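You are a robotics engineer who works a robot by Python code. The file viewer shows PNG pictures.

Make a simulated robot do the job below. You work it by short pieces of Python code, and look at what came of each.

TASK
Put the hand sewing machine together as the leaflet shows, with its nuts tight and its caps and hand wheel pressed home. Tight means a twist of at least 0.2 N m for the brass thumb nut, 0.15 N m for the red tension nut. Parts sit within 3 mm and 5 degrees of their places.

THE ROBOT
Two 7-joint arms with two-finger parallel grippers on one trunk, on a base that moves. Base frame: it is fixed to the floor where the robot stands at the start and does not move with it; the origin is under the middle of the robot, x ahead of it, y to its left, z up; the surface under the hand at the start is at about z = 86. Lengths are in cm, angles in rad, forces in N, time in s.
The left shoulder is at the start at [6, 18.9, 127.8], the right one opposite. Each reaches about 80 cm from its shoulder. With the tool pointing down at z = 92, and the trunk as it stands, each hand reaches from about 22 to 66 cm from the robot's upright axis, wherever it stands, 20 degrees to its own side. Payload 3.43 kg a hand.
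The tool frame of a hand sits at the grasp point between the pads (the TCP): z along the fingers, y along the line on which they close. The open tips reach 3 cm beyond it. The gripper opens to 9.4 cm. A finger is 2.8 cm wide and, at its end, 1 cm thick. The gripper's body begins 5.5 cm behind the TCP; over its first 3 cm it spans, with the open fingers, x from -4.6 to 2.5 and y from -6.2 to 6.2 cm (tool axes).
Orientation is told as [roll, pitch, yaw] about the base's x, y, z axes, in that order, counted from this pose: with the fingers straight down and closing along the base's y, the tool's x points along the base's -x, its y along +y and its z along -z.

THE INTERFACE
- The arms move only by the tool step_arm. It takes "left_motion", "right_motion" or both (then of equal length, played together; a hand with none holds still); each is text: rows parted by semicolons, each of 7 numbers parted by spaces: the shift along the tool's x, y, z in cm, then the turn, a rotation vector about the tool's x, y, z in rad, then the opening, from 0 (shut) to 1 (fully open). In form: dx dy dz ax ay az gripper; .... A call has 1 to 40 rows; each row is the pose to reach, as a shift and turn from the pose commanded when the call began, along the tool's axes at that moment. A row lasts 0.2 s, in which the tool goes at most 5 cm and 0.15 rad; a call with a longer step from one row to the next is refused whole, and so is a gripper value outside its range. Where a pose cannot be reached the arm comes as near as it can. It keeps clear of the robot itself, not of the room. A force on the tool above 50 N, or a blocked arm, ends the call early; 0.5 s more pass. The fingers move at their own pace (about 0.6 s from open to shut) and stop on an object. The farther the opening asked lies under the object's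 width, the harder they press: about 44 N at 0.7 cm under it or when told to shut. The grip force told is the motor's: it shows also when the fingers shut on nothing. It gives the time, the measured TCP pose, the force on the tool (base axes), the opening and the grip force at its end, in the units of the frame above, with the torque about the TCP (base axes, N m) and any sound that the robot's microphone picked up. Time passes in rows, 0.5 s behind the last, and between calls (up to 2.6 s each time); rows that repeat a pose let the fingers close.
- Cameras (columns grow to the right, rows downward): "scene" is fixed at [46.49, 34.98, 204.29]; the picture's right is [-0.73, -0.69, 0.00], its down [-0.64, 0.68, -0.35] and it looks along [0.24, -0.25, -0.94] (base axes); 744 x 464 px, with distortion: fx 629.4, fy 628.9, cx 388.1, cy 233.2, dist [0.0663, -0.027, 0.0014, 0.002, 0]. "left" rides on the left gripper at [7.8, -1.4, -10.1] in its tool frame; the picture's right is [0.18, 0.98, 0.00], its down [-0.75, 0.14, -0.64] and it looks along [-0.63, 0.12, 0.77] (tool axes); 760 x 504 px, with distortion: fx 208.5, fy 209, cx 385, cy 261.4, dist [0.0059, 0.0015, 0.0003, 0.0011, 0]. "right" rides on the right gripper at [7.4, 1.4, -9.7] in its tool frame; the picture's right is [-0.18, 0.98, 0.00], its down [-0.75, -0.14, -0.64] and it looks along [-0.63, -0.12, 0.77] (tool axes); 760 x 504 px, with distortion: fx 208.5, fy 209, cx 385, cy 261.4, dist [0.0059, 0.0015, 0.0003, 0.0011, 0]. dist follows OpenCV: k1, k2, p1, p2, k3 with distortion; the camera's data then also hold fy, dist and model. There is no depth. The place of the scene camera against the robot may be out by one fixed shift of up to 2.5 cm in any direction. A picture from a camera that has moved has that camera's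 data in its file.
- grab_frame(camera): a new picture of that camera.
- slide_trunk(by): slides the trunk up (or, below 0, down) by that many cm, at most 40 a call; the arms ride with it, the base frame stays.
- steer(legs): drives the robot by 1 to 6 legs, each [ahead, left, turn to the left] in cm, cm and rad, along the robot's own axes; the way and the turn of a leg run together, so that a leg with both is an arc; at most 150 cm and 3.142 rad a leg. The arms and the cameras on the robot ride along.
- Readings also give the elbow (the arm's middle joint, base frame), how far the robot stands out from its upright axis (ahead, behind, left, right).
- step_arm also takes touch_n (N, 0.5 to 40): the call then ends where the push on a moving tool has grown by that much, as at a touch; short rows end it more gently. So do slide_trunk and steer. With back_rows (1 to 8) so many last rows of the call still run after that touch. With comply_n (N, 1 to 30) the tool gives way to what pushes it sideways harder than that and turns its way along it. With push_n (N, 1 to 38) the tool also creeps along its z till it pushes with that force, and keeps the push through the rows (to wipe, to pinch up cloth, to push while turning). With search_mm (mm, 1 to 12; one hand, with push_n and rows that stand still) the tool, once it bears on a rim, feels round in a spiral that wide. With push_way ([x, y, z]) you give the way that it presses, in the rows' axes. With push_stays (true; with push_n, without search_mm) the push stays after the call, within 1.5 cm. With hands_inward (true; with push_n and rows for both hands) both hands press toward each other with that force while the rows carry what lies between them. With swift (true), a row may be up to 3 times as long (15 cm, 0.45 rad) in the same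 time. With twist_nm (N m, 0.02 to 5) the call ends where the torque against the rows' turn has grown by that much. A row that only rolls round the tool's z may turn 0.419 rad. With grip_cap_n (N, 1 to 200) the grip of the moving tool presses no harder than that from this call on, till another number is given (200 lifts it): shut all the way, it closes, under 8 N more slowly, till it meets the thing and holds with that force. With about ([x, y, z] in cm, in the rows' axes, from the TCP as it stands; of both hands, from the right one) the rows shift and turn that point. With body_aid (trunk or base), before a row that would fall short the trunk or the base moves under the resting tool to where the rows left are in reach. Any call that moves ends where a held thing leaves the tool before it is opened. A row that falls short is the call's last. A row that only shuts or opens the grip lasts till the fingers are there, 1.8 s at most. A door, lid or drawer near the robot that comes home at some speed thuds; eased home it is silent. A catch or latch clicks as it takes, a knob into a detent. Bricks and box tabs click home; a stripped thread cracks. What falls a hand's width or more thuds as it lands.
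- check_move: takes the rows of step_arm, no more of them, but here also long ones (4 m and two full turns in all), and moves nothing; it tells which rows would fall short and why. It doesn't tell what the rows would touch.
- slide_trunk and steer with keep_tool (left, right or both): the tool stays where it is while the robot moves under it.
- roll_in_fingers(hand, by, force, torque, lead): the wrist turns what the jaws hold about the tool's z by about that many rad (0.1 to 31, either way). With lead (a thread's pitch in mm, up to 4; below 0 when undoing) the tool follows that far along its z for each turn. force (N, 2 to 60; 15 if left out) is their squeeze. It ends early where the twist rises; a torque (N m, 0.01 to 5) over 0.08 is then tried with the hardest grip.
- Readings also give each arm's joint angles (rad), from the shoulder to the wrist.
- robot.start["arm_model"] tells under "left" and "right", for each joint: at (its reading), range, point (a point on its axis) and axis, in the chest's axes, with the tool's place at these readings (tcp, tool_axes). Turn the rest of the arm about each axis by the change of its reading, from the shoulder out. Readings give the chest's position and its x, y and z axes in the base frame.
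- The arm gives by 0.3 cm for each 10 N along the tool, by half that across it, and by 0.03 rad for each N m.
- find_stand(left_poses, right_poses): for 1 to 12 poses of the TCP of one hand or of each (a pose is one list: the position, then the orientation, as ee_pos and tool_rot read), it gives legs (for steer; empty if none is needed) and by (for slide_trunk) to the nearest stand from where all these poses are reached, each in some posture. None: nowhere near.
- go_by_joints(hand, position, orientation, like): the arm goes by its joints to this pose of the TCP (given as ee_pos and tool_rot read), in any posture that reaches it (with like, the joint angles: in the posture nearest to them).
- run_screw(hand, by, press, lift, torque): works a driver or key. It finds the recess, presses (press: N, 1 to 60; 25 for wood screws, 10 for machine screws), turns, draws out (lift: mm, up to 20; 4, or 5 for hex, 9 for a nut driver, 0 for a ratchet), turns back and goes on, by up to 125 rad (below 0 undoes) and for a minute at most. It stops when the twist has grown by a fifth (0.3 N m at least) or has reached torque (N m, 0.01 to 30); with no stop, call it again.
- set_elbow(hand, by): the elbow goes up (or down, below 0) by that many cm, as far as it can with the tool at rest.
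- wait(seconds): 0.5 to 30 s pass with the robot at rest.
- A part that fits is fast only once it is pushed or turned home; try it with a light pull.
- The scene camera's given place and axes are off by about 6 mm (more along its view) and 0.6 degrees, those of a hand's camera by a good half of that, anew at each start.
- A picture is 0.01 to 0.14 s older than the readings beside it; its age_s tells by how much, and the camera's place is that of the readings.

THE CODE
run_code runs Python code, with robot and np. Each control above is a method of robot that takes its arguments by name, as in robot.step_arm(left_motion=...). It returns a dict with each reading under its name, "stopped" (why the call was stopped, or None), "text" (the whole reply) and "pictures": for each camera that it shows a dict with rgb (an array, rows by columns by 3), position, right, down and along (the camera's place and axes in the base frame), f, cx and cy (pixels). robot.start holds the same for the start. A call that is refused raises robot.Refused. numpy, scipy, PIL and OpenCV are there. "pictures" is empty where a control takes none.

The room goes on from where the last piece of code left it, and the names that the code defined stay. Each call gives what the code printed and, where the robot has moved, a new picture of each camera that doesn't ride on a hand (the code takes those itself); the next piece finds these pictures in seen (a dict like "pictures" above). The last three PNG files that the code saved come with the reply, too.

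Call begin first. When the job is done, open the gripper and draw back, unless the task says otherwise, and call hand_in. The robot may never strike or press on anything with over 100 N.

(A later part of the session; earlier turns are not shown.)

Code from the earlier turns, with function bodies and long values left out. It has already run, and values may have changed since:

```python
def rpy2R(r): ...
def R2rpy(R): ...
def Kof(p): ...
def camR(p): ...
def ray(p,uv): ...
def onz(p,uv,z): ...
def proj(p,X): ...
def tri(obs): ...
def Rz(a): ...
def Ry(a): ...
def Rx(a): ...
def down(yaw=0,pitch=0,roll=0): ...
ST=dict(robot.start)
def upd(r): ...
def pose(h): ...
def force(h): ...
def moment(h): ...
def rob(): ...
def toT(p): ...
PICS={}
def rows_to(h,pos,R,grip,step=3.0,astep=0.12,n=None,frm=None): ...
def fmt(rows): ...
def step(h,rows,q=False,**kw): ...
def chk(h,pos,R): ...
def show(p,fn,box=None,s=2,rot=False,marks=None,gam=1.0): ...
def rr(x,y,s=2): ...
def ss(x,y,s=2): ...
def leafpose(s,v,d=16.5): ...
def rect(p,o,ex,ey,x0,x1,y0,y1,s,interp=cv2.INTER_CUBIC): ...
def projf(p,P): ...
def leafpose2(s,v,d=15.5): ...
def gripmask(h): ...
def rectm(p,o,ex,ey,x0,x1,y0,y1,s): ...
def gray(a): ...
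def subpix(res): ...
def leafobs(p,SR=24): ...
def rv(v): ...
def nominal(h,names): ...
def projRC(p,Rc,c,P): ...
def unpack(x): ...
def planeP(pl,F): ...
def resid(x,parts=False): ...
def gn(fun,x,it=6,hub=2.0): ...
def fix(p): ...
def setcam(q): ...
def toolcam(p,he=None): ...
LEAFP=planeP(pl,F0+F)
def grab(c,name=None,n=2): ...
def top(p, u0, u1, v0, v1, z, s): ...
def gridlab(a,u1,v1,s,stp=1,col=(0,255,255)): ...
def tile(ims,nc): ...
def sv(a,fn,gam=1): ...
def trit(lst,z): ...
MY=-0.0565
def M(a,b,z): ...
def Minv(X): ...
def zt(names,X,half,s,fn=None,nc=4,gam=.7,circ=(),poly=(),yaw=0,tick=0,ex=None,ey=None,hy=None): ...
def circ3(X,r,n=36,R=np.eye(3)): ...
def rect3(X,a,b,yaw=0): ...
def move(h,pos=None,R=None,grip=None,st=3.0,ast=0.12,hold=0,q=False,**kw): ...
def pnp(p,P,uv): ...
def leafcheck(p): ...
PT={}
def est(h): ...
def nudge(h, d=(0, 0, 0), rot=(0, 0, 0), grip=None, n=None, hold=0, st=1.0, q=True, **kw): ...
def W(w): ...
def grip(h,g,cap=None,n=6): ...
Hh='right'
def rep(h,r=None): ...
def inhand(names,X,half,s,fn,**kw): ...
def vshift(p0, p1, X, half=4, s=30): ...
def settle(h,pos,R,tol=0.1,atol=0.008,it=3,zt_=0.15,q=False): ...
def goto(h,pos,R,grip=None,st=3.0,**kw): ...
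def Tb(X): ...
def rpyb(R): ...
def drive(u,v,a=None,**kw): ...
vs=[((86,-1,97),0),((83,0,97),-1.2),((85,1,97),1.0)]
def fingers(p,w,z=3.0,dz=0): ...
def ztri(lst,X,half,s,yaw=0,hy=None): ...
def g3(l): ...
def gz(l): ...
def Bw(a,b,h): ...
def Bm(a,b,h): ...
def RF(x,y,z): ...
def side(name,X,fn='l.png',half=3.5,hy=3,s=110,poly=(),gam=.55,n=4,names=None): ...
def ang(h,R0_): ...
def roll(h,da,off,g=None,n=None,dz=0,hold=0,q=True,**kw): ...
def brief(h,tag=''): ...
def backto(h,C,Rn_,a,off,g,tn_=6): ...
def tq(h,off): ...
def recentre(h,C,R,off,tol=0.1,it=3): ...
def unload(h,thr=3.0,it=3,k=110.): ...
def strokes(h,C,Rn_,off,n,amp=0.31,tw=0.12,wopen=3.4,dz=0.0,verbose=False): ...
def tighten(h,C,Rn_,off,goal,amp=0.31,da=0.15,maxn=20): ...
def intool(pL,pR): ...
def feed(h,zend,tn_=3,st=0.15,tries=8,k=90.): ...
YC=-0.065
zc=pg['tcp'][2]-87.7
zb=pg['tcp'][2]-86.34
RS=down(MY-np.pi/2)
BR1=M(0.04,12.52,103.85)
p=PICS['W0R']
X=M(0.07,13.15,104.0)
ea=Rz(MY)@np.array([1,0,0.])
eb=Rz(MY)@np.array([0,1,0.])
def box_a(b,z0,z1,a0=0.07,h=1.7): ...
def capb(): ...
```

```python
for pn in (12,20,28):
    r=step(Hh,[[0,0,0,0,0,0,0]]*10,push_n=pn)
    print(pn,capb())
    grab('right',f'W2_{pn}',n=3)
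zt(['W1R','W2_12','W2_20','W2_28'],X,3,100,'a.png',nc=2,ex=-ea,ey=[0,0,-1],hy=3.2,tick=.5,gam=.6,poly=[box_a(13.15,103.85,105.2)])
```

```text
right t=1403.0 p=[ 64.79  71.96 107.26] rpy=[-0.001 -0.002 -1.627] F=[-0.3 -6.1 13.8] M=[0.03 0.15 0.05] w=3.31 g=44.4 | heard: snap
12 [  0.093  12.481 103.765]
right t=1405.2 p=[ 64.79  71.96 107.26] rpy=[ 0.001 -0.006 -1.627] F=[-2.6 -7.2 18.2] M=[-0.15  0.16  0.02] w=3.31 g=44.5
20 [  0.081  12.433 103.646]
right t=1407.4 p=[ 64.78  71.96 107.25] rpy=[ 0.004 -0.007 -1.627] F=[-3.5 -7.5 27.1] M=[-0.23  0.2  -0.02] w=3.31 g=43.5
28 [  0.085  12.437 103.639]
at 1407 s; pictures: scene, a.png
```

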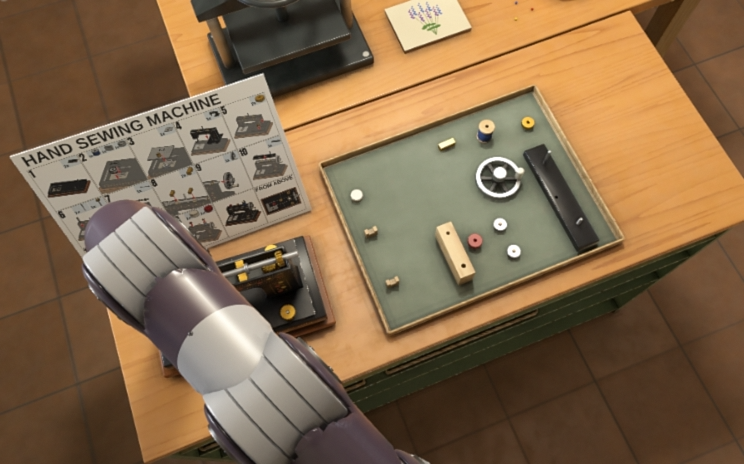

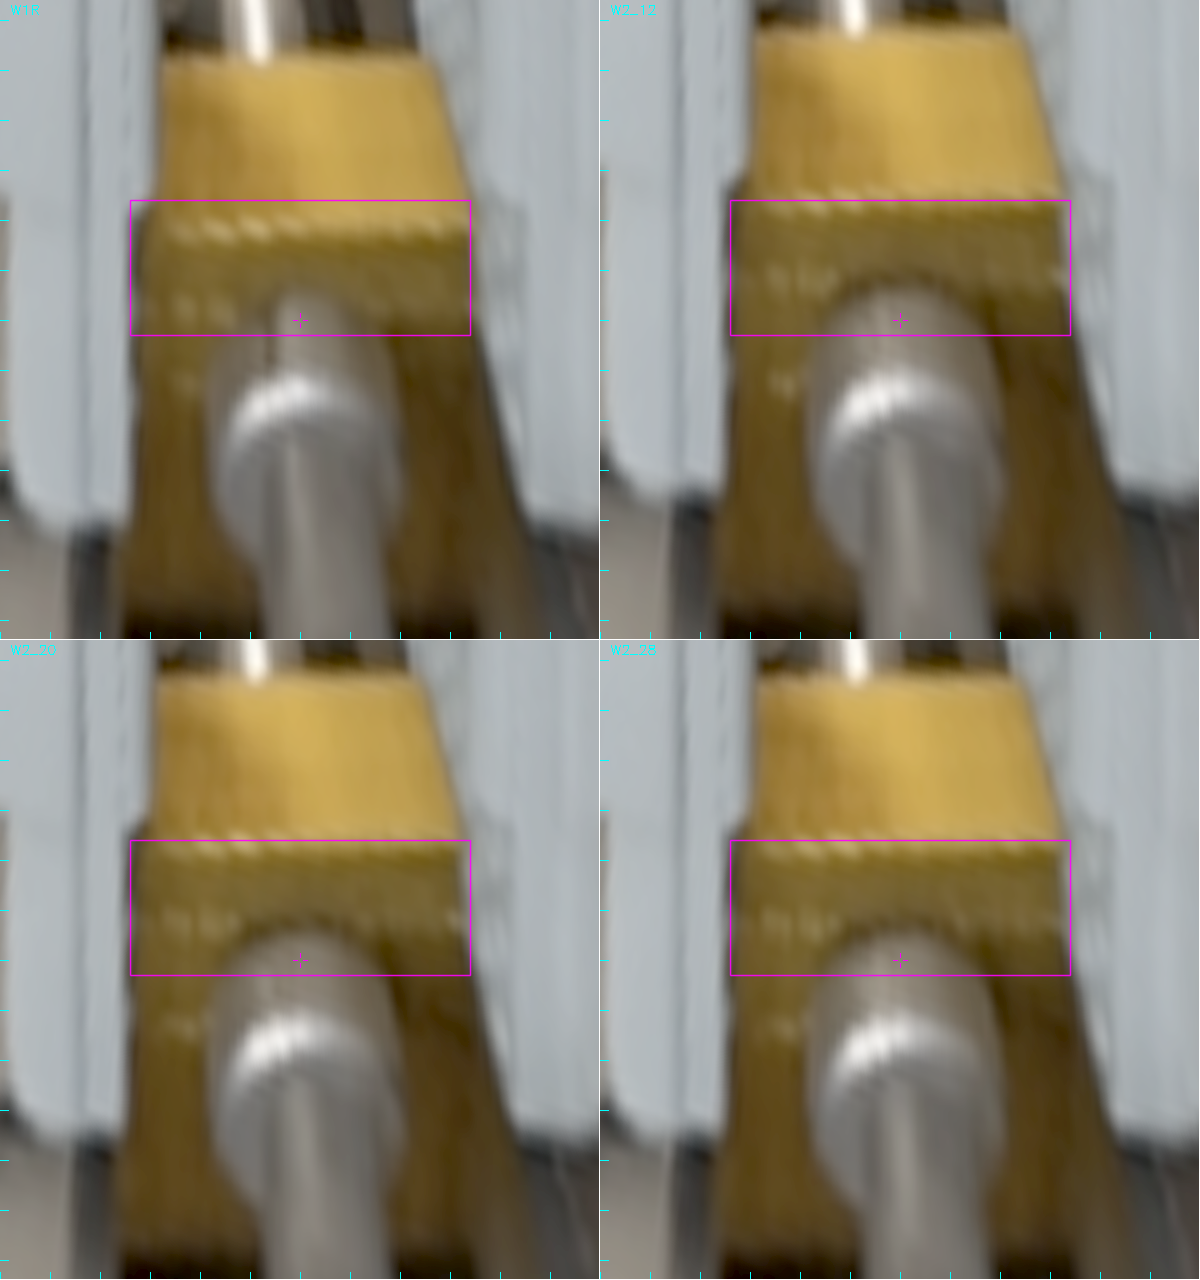

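```python
rep(Hh)
r=robot.wait(seconds=0.5); upd(r); rep(Hh)
for i in range(6):
    f=force(Hh)
    if f[2]<-2.5: break
    dz=min(0.35,max(0.08,(f[2]+3)*0.025))
    nudge(Hh,[f[0]*0.012,f[1]*0.012,dz],hold=2); print(capb(),force(Hh).round(1))
grip(Hh,W(4.3),n=4)
nudge(Hh,[0,0,5],st=1.5,hold=2); rep(Hh)
grab('right','W3',n=4)
zt(['W3'],M(0.07,12.55,105.2),4,120,'a.png',yaw=MY-np.pi/2,tick=.5,gam=.6,poly=[[M(0.07+sa*1.7,12.55+sb*0.6,105.2) for sa,sb in((1,1),(1,-1),(-1,-1),(-1,1))]])
```

```text
right t=1407.4 p=[ 64.78  71.96 107.25] rpy=[ 0.004 -0.007 -1.627] F=[-3.5 -7.5 27.1] M=[-0.23  0.2  -0.02] w=3.31 g=43.5
right t=1407.9 p=[ 64.78  71.96 107.25] rpy=[ 0.004 -0.007 -1.627] F=[-2.1 -6.7 27.3] M=[-0.19  0.14  0.01] w=3.31 g=44.1
[  0.039  12.448 103.745] [ 0.3 -6.5 19.2]
[  0.054  12.393 103.76 ] [ 0.5 -3.8 10. ]
[  0.126  12.397 103.738] [ 1.7 -1.2  2.5]
[  0.129  12.405 103.733] [ 1.9  0.5 -2.1]
[  0.125  12.399 103.734] [-0.2  2.8 -5.5]
right t=1413.0 p=[ 64.72  71.84 107.13] rpy=[ 0.001 -0.007 -1.628] F=[0.1 0.4 0.4] M=[0.01 0.03 0.01] w=4.31 g=0.0
right t=1414.4 p=[ 64.69  71.83 112.27] rpy=[ 0.001 -0.007 -1.628] F=[ 0.7 -0.9 -0.6] M=[0.03 0.06 0.  ] w=4.31 g=0.2
at 1414 s; pictures: scene, a.png
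```

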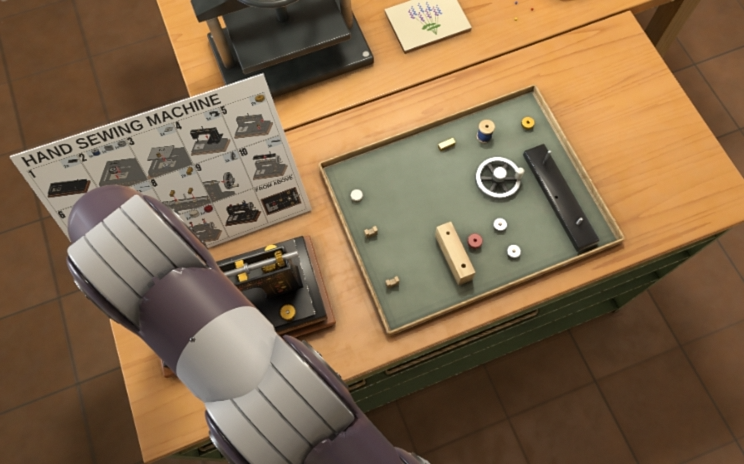

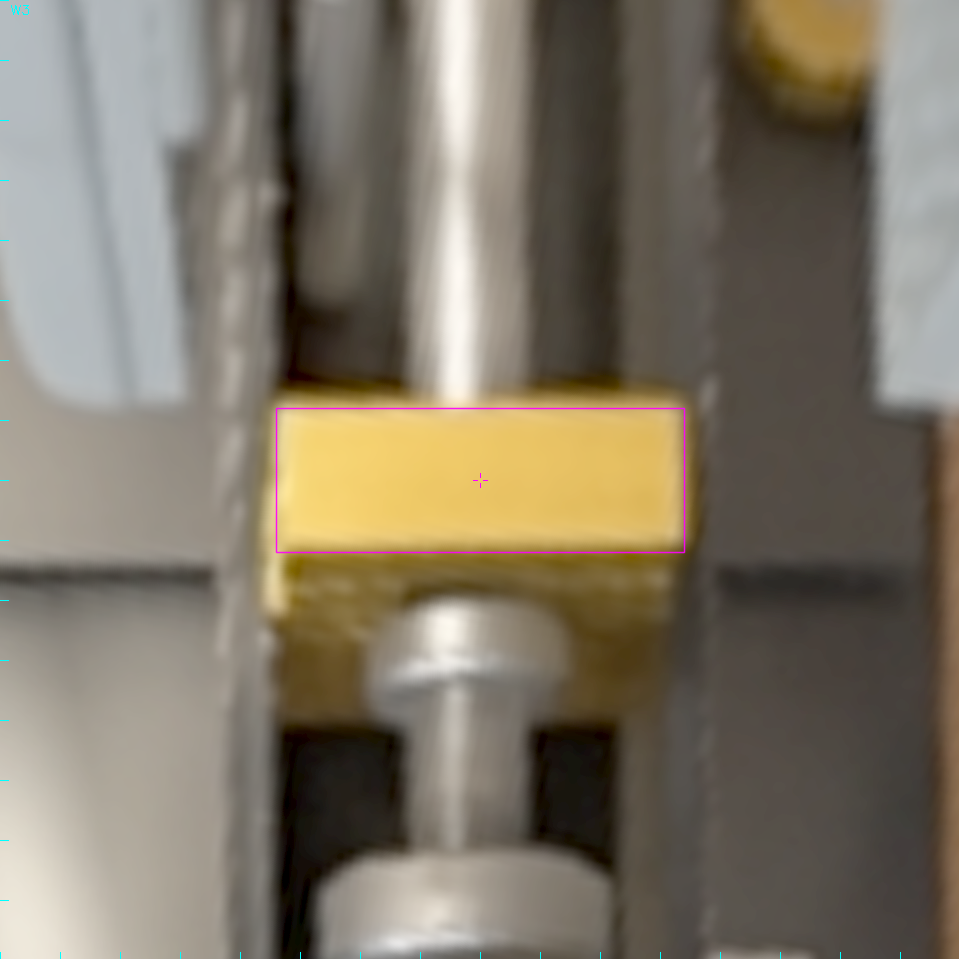

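```python
print({k:np.round(v,2) for k,v in PT.items()})
move(Hh,pose(Hh)[0]+[0,0,7],q=True)
move(Hh,RF(36,-14,120),down(-0.8),q=False)
print(ST['right_joint angles'], ST['chest position'] if 'chest position' in ST else [k for k in ST])
```

```text
{'needle': array([61.99, 26.65, 99.85]), 'gear': array([54.98, 26.65, 93.24]), 'case': array([65.03, 34.78, 87.5 ]), 'nut1': array([56.51, 33.24, 87.71]), 'nut2': array([65.74, 21.94, 87.7 ]), 'nut3': array([79.81,  0.83, 87.67]), 'red': array([59.63, 21.78, 88.17]), 'disc1': array([61.14, 15.68, 87.71]), 'disc2': array([55.14, 15.57, 87.63]), 'spool': array([80.7 , 10.18, 90.44]), 'bobbin': array([84.21,  3.57, 88.03]), 'dog': array([83.43, -2.91, 88.02]), 'knob': array([79.32, 29.91, 87.78]), 'cap': array([77.33, 39.77, 87.53]), 'hub': array([70.49, 11.81, 89.58]), 'handle': array([69.03,  8.24, 90.6 ]), 'chole': array([62.07,  3.41, 88.51]), 'clong': array([69.64,  2.36, 93.48]), 'cshort': array([55.56,  1.98, 90.51]), 'bc1': array([52.78,  6.12, 87.53]), 'bc2': array([81.52, 18.38, 87.52]), 'platecorner': array([71.19, 28.26, 86.59]), 'trayFR': array([49.7 , -4.89, 88.11]), 'blocktop': array([61.93, 26.7 , 91.07]), 'shaftend': array([74.16, 39.87, 88.87])}
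right t=1417.4 p=[ 52.52  57.73 120.  ] rpy=[ 0.005  0.004 -0.802] F=[ 0.2  0.7 -0.1] M=[-0.   -0.01  0.  ] w=4.31 g=0.0
[-0.157, 0.328, 0.428, 2.063, 0.023, 0.318, 0.929] [46.09, 57.88, 141.02]
at 1417 s; pictures: scene
```

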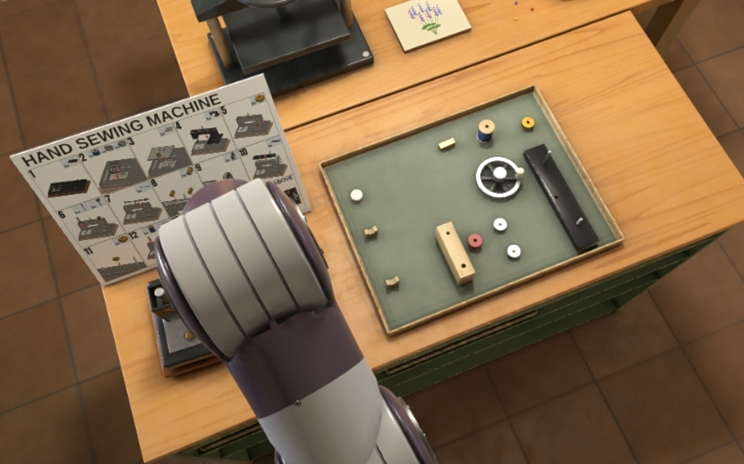

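```python
drive(11.5,20)
drive(15.3,20,1.2)
upd(robot.slide_trunk(by=-12)); print(ST['chest position'],pose(Hh)[0],pose('left')[0])
Rg=down(0.0)
print(chk(Hh,[62,20,108],down(0.3)))
move(Hh,[62,20,108],down(0.3),grip=W(5.5))
print(ST['right_joint angles'])
print(chk(Hh,[80,18.4,98],down(0)))
```

```text
robot [11.572 19.944 -0.003] None [41.2, 24.9, 34.3, 26.6]
robot [15.348 20.459  1.206] None [41.3, 25.9, 34.6, 26.3]
[22.43, 11.62, 128.94] [ 41.183  48.756 108.07 ] [ -2.719  56.369 110.39 ]
every row is in reach
right t=1431.2 p=[ 62.01  19.93 108.07] rpy=[-0.001  0.     0.304] F=[-0.1  0.3 -0.7] M=[-0.03 -0.03 -0.02] w=5.51 g=0.0
[1.169, 0.243, 0.487, 2.164, 0.0, 0.248, -0.267]
every row is in reach
at 1431 s; pictures: scene
```

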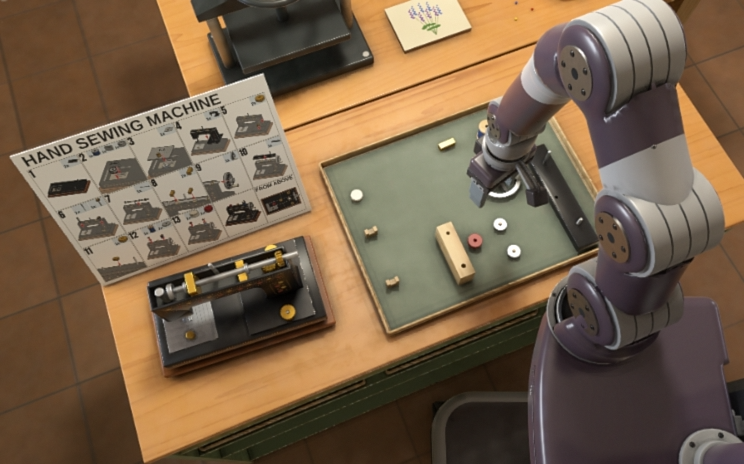

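```python
goto(Hh,[84,18.4,99],down(0)); grab('right','C2a',n=3)
goto(Hh,[81.5,18.4,95],down(0)); grab('right','C2b',n=3)
X=np.array([81.5,18.4,87.7])
zt(['C2a','C2b'],X,3,120,'a.png',tick=.5)
show(PICS['C2b'],'b.png',s=2,rot=True,gam=.8)
```

```text
settled(2) err [-0.091 -0.001 -0.078] [ 0.001 -0.003  0.002]
settled(3) err [-0.008  0.138 -0.036] [0.    0.001 0.002]
at 1438 s; pictures: scene, a.png, b.png
```

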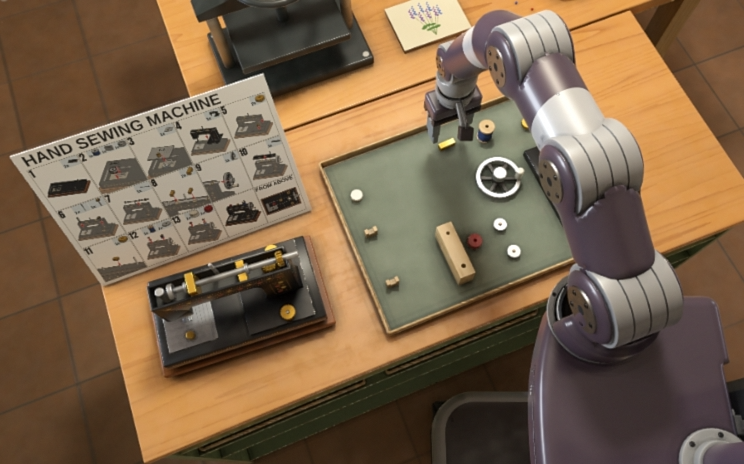

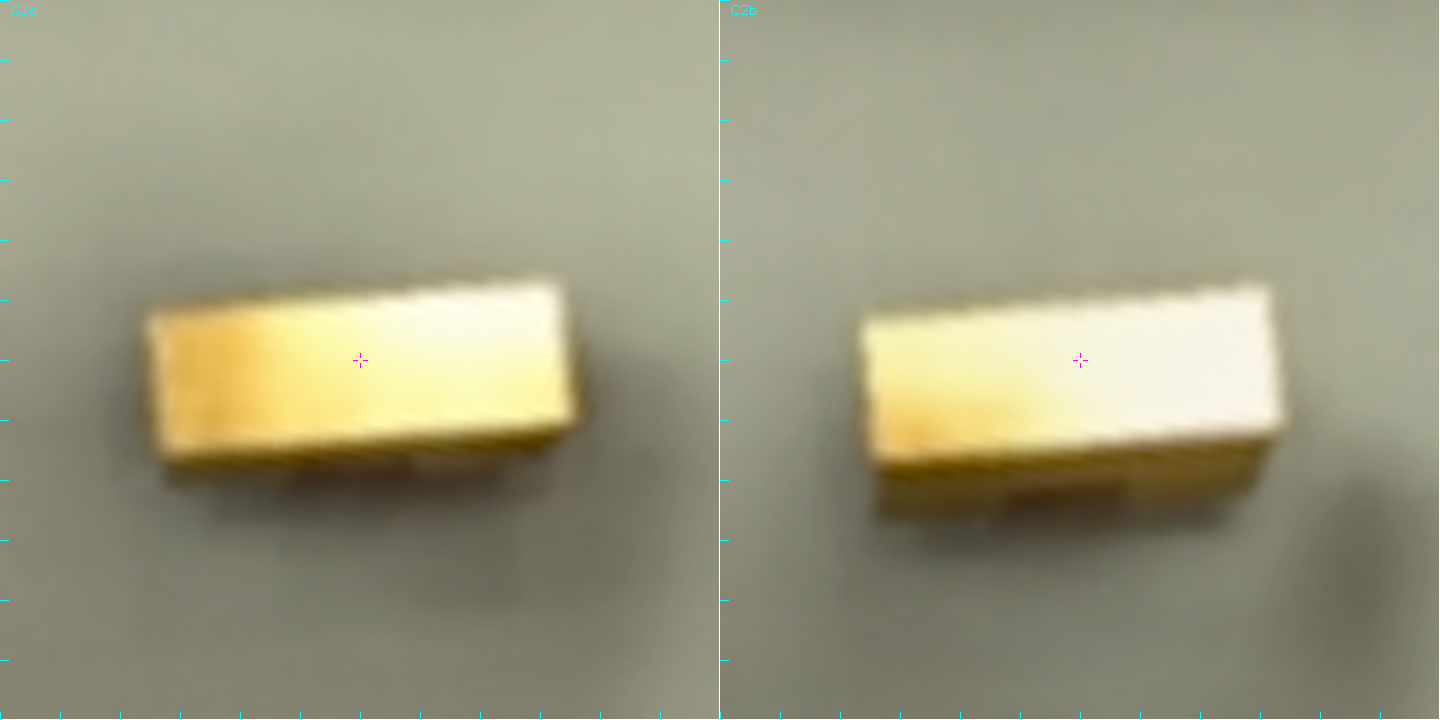

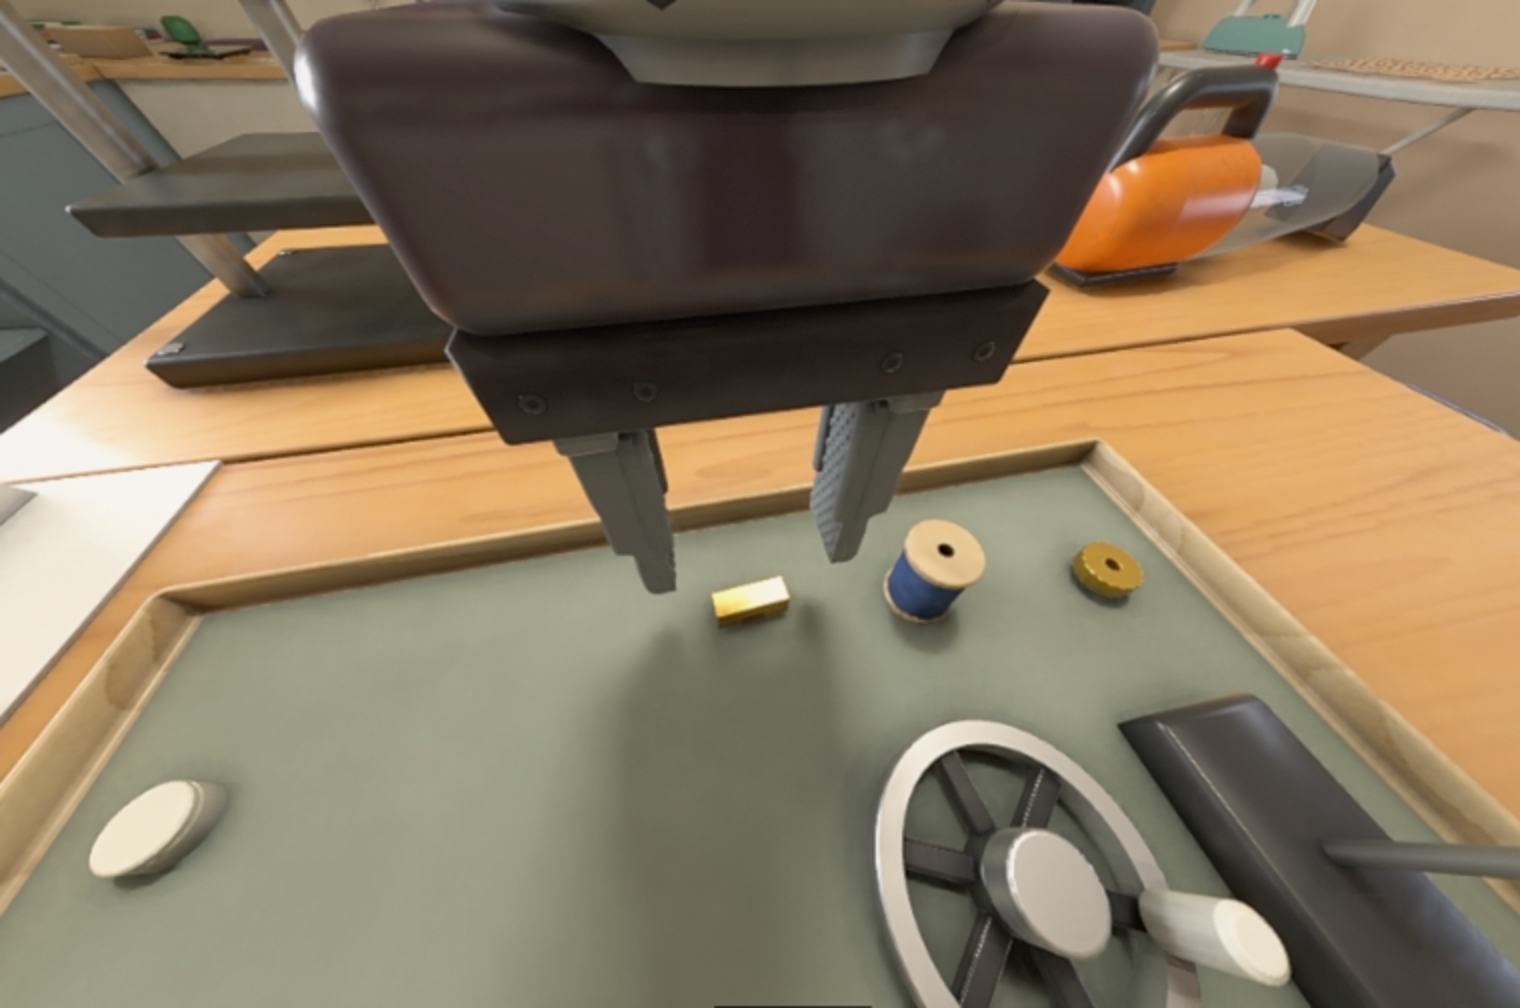

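```python
Rg=down(0.082)
goto(Hh,[81.4,18.42,91.5],Rg,grip=W(4.8))
feed(Hh,89.77,st=0.3)
settle(Hh,[81.4,18.42,89.77],Rg)
grab('right','C2c',n=2)
grip(Hh,0,cap=10,n=7); grip(Hh,0,cap=200,n=3)
pg,Rgg=est(Hh); print(pg)
nudge(Hh,[0,0,6],st=1.5,hold=2); rep(Hh)
grab('right','C2d',n=3)
inhand(['W0R','C2d'],[-0.25,0,2.07],3,120,'a.png',tick=.5)
```

```text
settled(0) err [-0.072 -0.018  0.111] [-0.001  0.004 -0.006]
z [81.49 18.37 89.6 ] F [-0.5  0.2  0.7] M [-0.01  0.02  0.  ] 
settled(1) err [-0.018  0.064  0.094] [-0.002 -0.002  0.002]
right t=1444.1 p=[81.29 18.45 89.79] rpy=[-0.003  0.001  0.084] F=[ 0.7 -0.9  1.1] M=[-0.01 -0.    0.  ] w=3.34 g=12.5
right t=1444.8 p=[81.26 18.42 89.79] rpy=[-0.003  0.003  0.084] F=[-0.2  0.1  1.5] M=[ 0.02  0.01 -0.01] w=3.31 g=41.8
[81.302 18.419 89.791]
right t=1446.2 p=[81.31 18.51 95.82] rpy=[-0.003  0.003  0.084] F=[ 0.1 -0.7 -0.5] M=[ 0.01  0.04 -0.03] w=3.31 g=41.8
at 1446 s; pictures: scene, a.png
```

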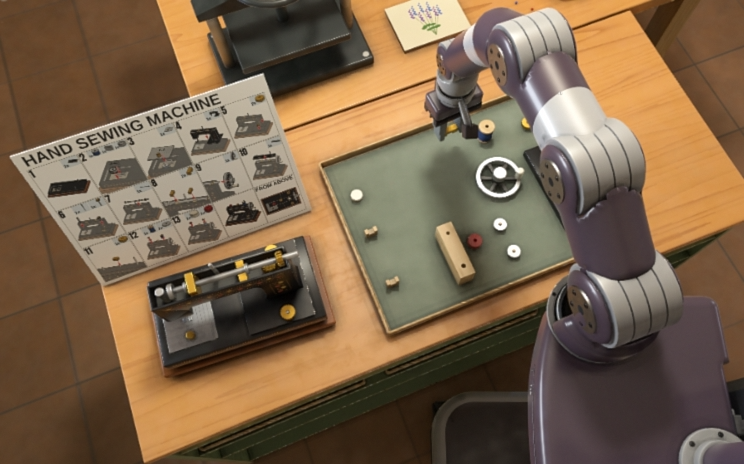

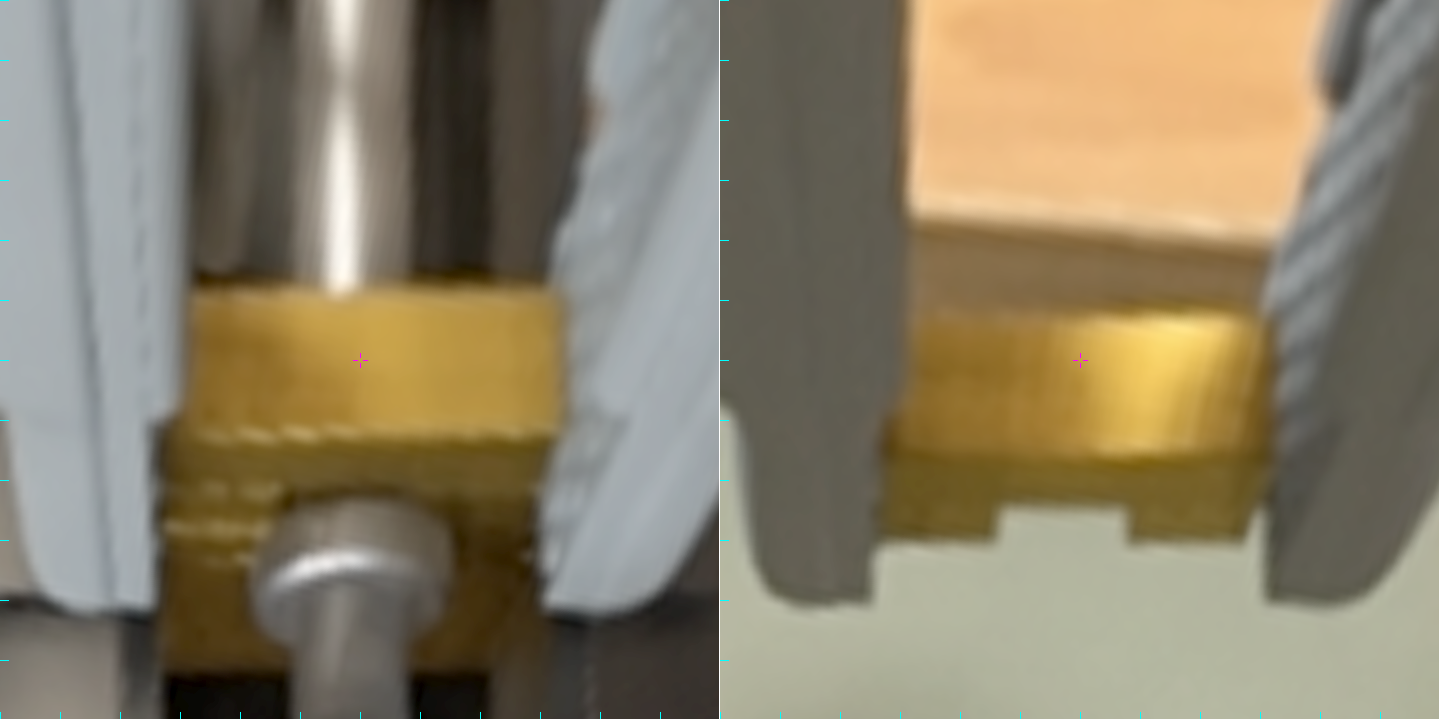

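```python
move(Hh,[78,19,108],down(0.1),q=True)
move(Hh,RF(36,-14,109),down(0.5),q=True)
upd(robot.slide_trunk(by=10.6)); print(ST['chest position'],pose(Hh)[0],pose('left')[0])
drive(11.5,20,0)
drive(16.5,64)
rep(Hh)
BR2=M(0.11,4.45,103.85)
def captcp(z): return np.array([*(BR2-RS@np.array([-0.04,0,0]))[:2],z])
move(Hh,[60,60,118],down(-1.2),q=True)
goto(Hh,captcp(110.5),RS)
grab('right','C2e',n=4)
zt(['C2e'],M(0.07,4.55,103.85),4,120,'a.png',yaw=MY-np.pi/2,tick=.5,gam=.6,poly=[[M(0.07+sa*1.7,4.55+sb*0.6,103.85) for sa,sb in((1,1),(1,-1),(-1,-1),(-1,1))]])
```

```text
[22.5, 11.62, 139.38] [ 41.315  49.085 119.93 ] [ -2.667  56.306 121.02 ]
robot [11.648 19.924  0.006] None [41.4, 24.9, 34.6, 26.4]
robot [16.838 63.17   0.005] None [41.4, 26.0, 34.5, 26.4]
right t=1463.7 p=[ 53.32  49.63 119.93] rpy=[ 0.002 -0.001 -0.706] F=[-0.4 -1.3 -0.2] M=[0.   0.01 0.03] w=3.31 g=42.5
settled(2) err [-0.072  0.013  0.068] [ 0.002 -0.     0.006]
at 1468 s; pictures: scene, a.png
```

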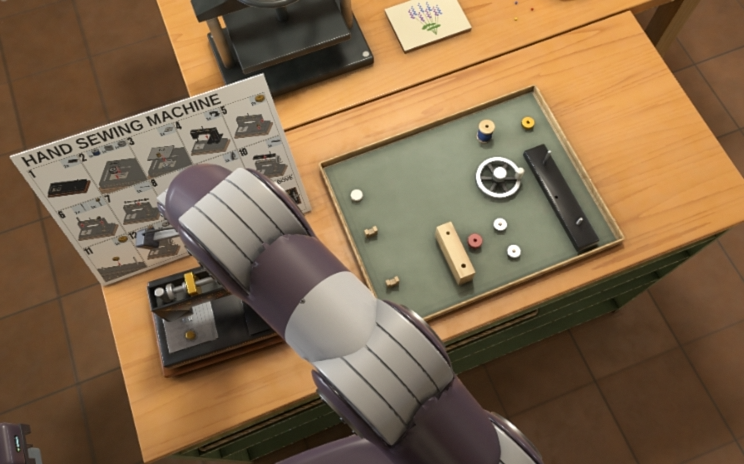

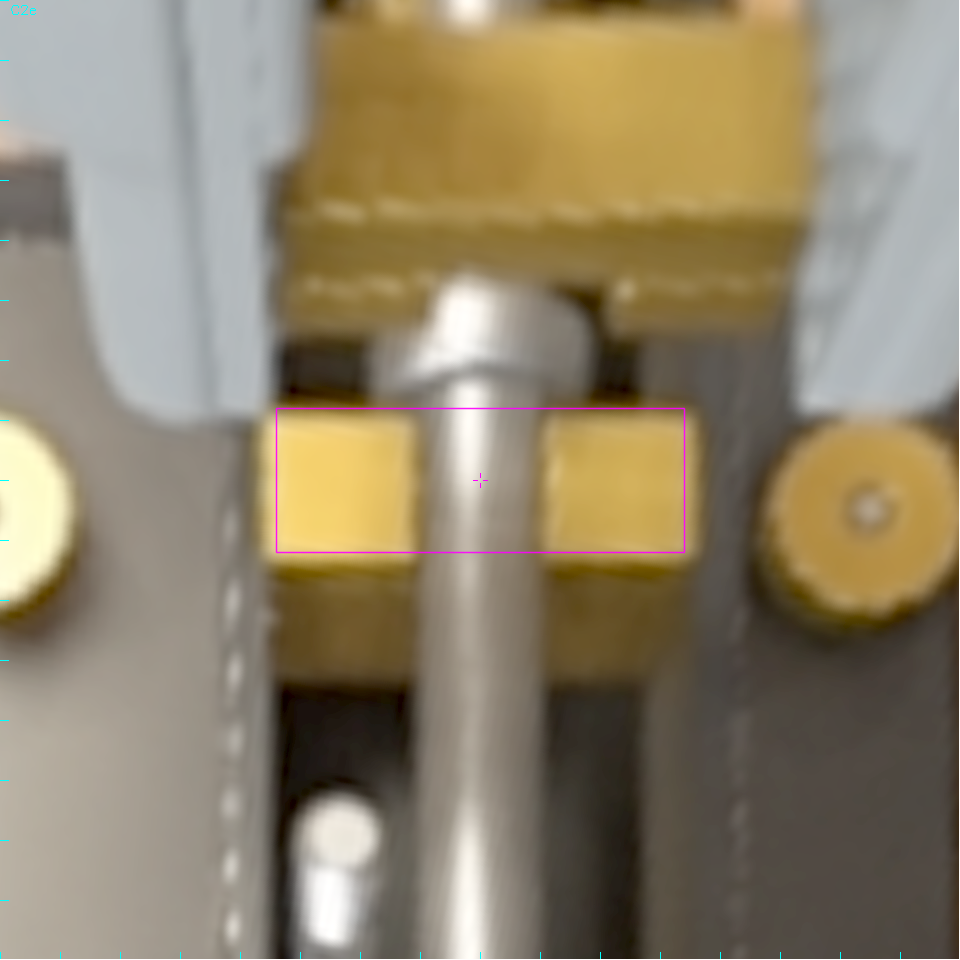

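```python
BR2=M(0.1,4.52,103.85)
def capb():
    p,R=est(Hh); return Minv(p+R@np.array([-0.04,0,3.45]))
goto(Hh,captcp(108.3),RS,tol=0.07); print(capb())
grab('right','C2f',n=3)
feed(Hh,107.1,tn_=2.5,st=0.1); print(capb())
grab('right','C2g',n=3)
X=M(0.07,5.15,104.0)
zt(['C2f','C2g'],X,3,120,'a.png',ex=-ea,ey=[0,0,-1],hy=3.2,tick=.5,gam=.6,poly=[box_a(5.15,103.85,105.2)])
```

```text
settled(1) err [-0.014  0.016  0.015] [ 0.001  0.    -0.003]
[  0.085   4.537 104.865]
right t=1472.3 p=[ 64.26  63.77 107.38] rpy=[-0.001  0.002 -1.631] F=[-0.3  0.5 -1. ] M=[-0.01 -0.02  0.01] w=3.31 g=42.2 | stopped in row 13 (right hand): the force on the tool changed by as much as was asked; the commanded pose now lies on the row's line, as far along as the tool got
z [ 64.22  63.7  107.32] F [-0.3  0.5 -1. ] M [-0.01 -0.02  0.01] stop
[  0.046   4.457 103.869]
at 1472 s; pictures: scene, a.png
```

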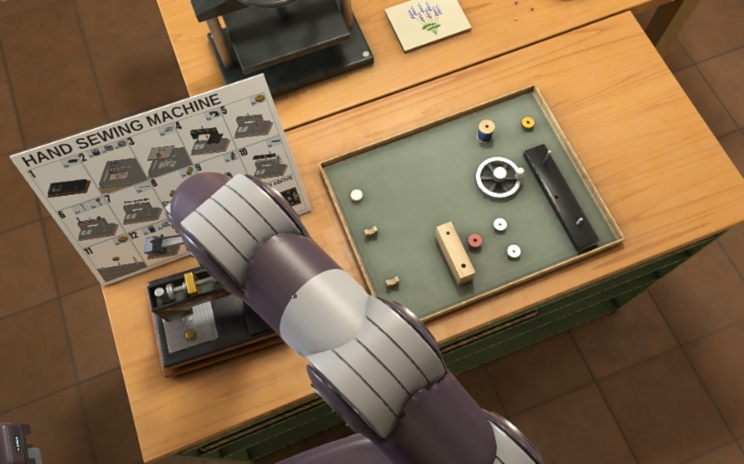

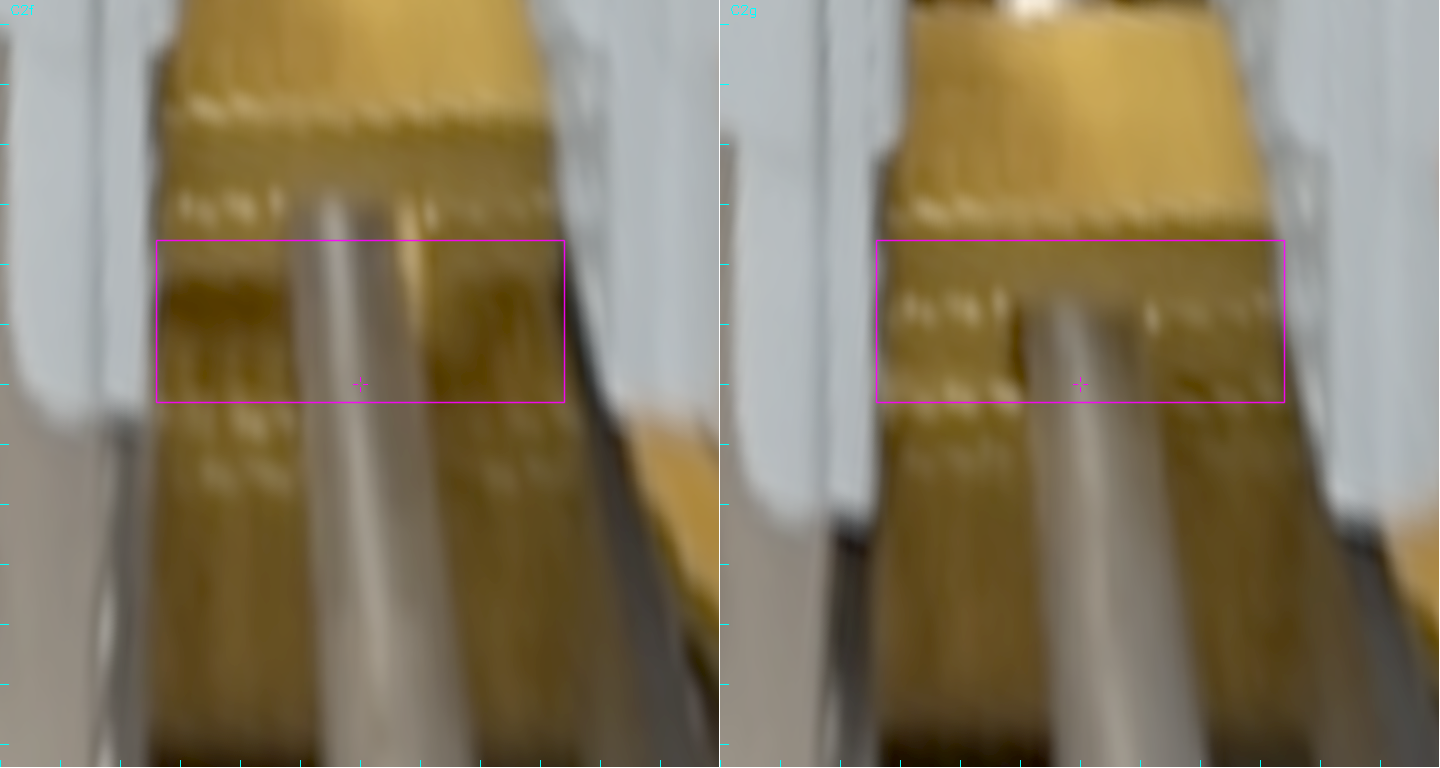

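```python
nudge(Hh,0.05*eb,hold=1)
snap=False
for pn in (6,14,22):
    r=step(Hh,[[0,0,0,0,0,0,0]]*10,push_n=pn)
    print(pn,capb()); snap|='snap' in r['text']
print('snap',snap)
def easeoff(goal=-3,n=8,fn=None):
    for i in range(n):
        f=force(Hh)
        if f[2]<goal+0.7: break
        dz=min(0.35,max(0.08,(f[2]-goal)*0.025))
        nudge(Hh,[f[0]*0.012,f[1]*0.012,dz],hold=2); print(Minv(est(Hh)[0]).round(2),force(Hh).round(1))
if snap:
    easeoff(-4)
grab('right','C2h',n=3)
zt(['C2g','C2h'],X,3,120,'a.png',ex=-ea,ey=[0,0,-1],hy=3.2,tick=.5,gam=.6,poly=[box_a(5.15,103.85,105.2)])
```

```text
right t=1474.9 p=[ 64.19  63.83 107.33] rpy=[-0.001  0.001 -1.631] F=[-0.3 -0.5  5.6] M=[-0.04  0.03 -0.03] w=3.31 g=42.4
6 [  0.036   4.509 103.859]
right t=1477.1 p=[ 64.11  63.84 107.35] rpy=[-0.001  0.001 -1.631] F=[-1.4 -0.5 15.8] M=[-0.08  0.18  0.01] w=3.31 g=42.0 | heard: snap
14 [ -0.04    4.525 103.88 ]
right t=1479.3 p=[ 64.29  63.83 107.22] rpy=[-0.001  0.002 -1.631] F=[-2.4 -1.8 22.4] M=[-0.05  0.17  0.  ] w=3.31 g=42.0
22 [  0.083   4.544 103.752]
snap True
[  0.09   4.57 107.2 ] [-0.7 -1.8 14. ]
[  0.09   4.56 107.21] [-1.7  2.2  7.4]
[  0.08   4.57 107.21] [ 1.   2.7 -0.2]
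[  0.08   4.57 107.2 ] [ 2.3  1.1 -5.6]
at 1482 s; pictures: scene, a.png
```

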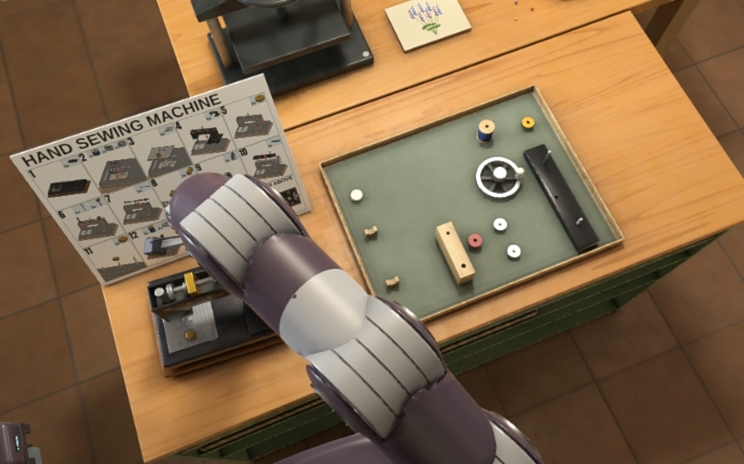

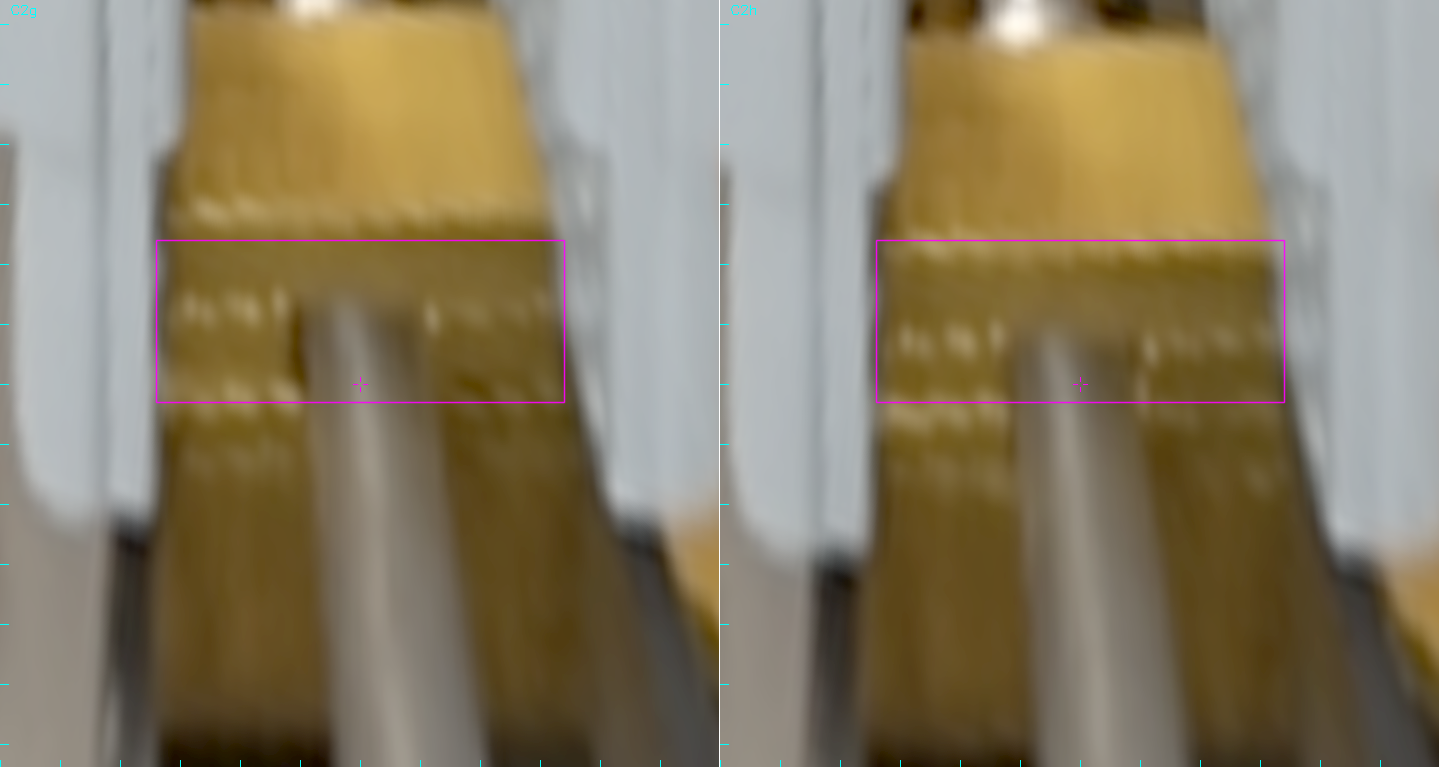

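```python
grip(Hh,W(4.3),n=4)
nudge(Hh,[0,0,7],st=1.5,hold=2); rep(Hh)
grab('right','C2i',n=4)
zt(['C2i'],M(0.07,4.55,105.2),6,70,'a.png',yaw=MY-np.pi/2,tick=.5,gam=.6,poly=[[M(0.07+sa*1.7,4.55+sb*0.6,105.2) for sa,sb in((1,1),(1,-1),(-1,-1),(-1,1))]])
print(vs if isinstance(vs,(list,dict)) else type(vs)); print(type(LEAFP), LEAFP if not isinstance(LEAFP,np.ndarray) else LEAFP.shape)
print(list(PICS.keys()))
import os; print([f for f in os.listdir('.') if f.endswith('.png')])
```

```text
right t=1484.2 p=[ 64.21  63.88 107.42] rpy=[-0.001  0.001 -1.631] F=[1.  0.4 0. ] M=[ 0.01  0.   -0.02] w=4.31 g=0.1
right t=1485.6 p=[ 64.28  63.82 114.48] rpy=[-0.001  0.002 -1.631] F=[ 0.8 -0.8  0. ] M=[0.05 0.01 0.  ] w=4.31 g=0.0
[((86, -1, 97), 0), ((83, 0, 97), -1.2), ((85, 1, 97), 1.0)]
<class 'numpy.ndarray'> (156, 3)
['S0', 'R0', 'L0', 'L1', 'R1', 'LF0', 'LFa0', 'LFa1', 'LFb1', 'LFb0', 'LFc0', 'LFc1', 'B0', 'CR0', 'CR1', 'CR2', 'CR3', 'CR4', 'CR5', 'CR6', 'CR7', 'CR8', 'CR9', 'CR10', 'CR11', 'B1', 'B2', 'B3', 'B4', 'B5', 'B6', 'B7', 'CL0', 'CL1', 'CL2', 'CL3', 'CL4', 'CL5', 'T0', 'T1', 'T2', 'T3', 'T4', 'T5', 'C1', 'C2', 'C3', 'C4', 'C5', 'C6', 'C7', 'LB', 'D0', 'D1', 'D2', 'E0', 'E1', 'E2', 'E3', 'E4', 'E5', 'E6', 'F0', 'F1', 'F2', 'F3', 'F4', 'F5', 'F6', 'F7', 'P0', 'P1', 'P2', 'P3', 'P4', 'P5', 'P6', 'P7', 'P8', 'P9', 'P10', 'G0', 'G1', 'G2', 'G3', 'G4', 'G5', 'G6', 'H0', 'H1', 'H2', 'H3', 'H4', 'H5', 'K0', 'N0', 'N1', 'N2', 'N3', 'N4', 'N5', 'N6', 'N7', 'N8', 'N9', 'N10', 'N11', 'N12', 'N13', 'N14', 'N15', 'N16', 'N17', 'N18', 'N20', 'N21', 'N22', 'J0', 'J1', 'J2', 'J3', 'J4', 'J5', 'J6', 'Q0', 'Q1', 'Q2', 'Q3', 'Q4', 'Q5', 'Q6', 'Q6t', 'Q5t', 'Q7', 'Q8', 'Q9', 'Q10', 'R2', 'R3', 'R4', 'R5', 'R6', 'R7', 'R7t', 'R6t', 'R8', 'R9', 'R10', 'U0', 'U1', 'U2', 'U3', 'U4', 'U5',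 'U6', 'U7', 'U8', 'U9', 'U10', 'U11', 'V0', 'V1', 'V2', 'V3', 'V4', 'V5', 'V6', 'V7', 'W0L', 'W0R', 'W1R', 'W2_12', 'W2_20', 'W2_28', 'W3', 'C2a', 'C2b', 'C2c', 'C2d', 'C2e', 'C2f', 'C2g', 'C2h', 'C2i']
['r.png', 'l2.png', 'a.png', 'c.png', 'scene.png', 'l.png', 'left.png', 'r2.png', 'b.png', 'right.png']
at 1486 s; pictures: scene, a.png
```

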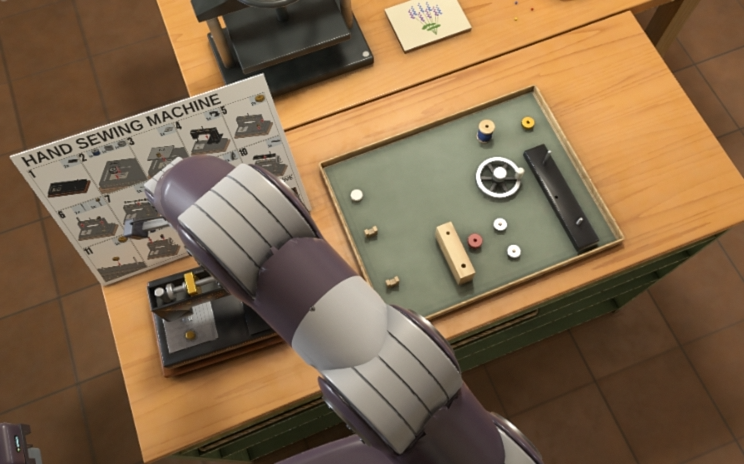

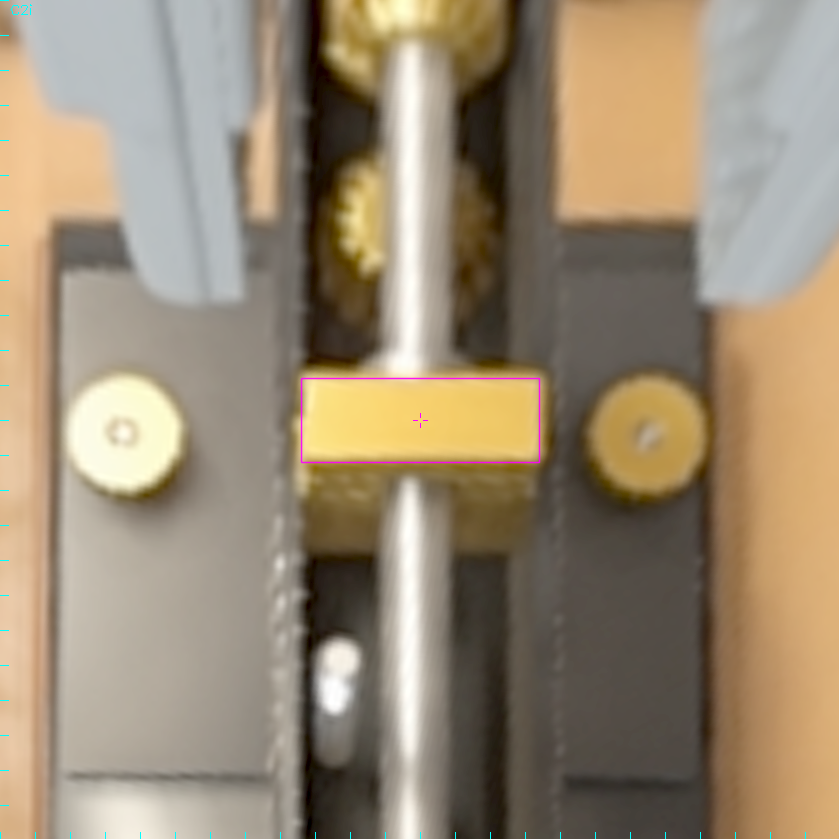

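```python
move(Hh,[60,56,116],down(-0.8),q=True)
goto(Hh,[66,52,113],down(0.0)); grab('right','X0',n=4)
show(PICS['X0'],'a.png',s=2,rot=True,gam=.8)
print(LEAFP.min(0),LEAFP.max(0))
```

```text
settled(2) err [ 0.016  0.013 -0.086] [-0.002  0.004 -0.003]
[78.761 50.438 88.674] [ 92.284  89.139 111.736]
at 1491 s; pictures: scene, a.png
```

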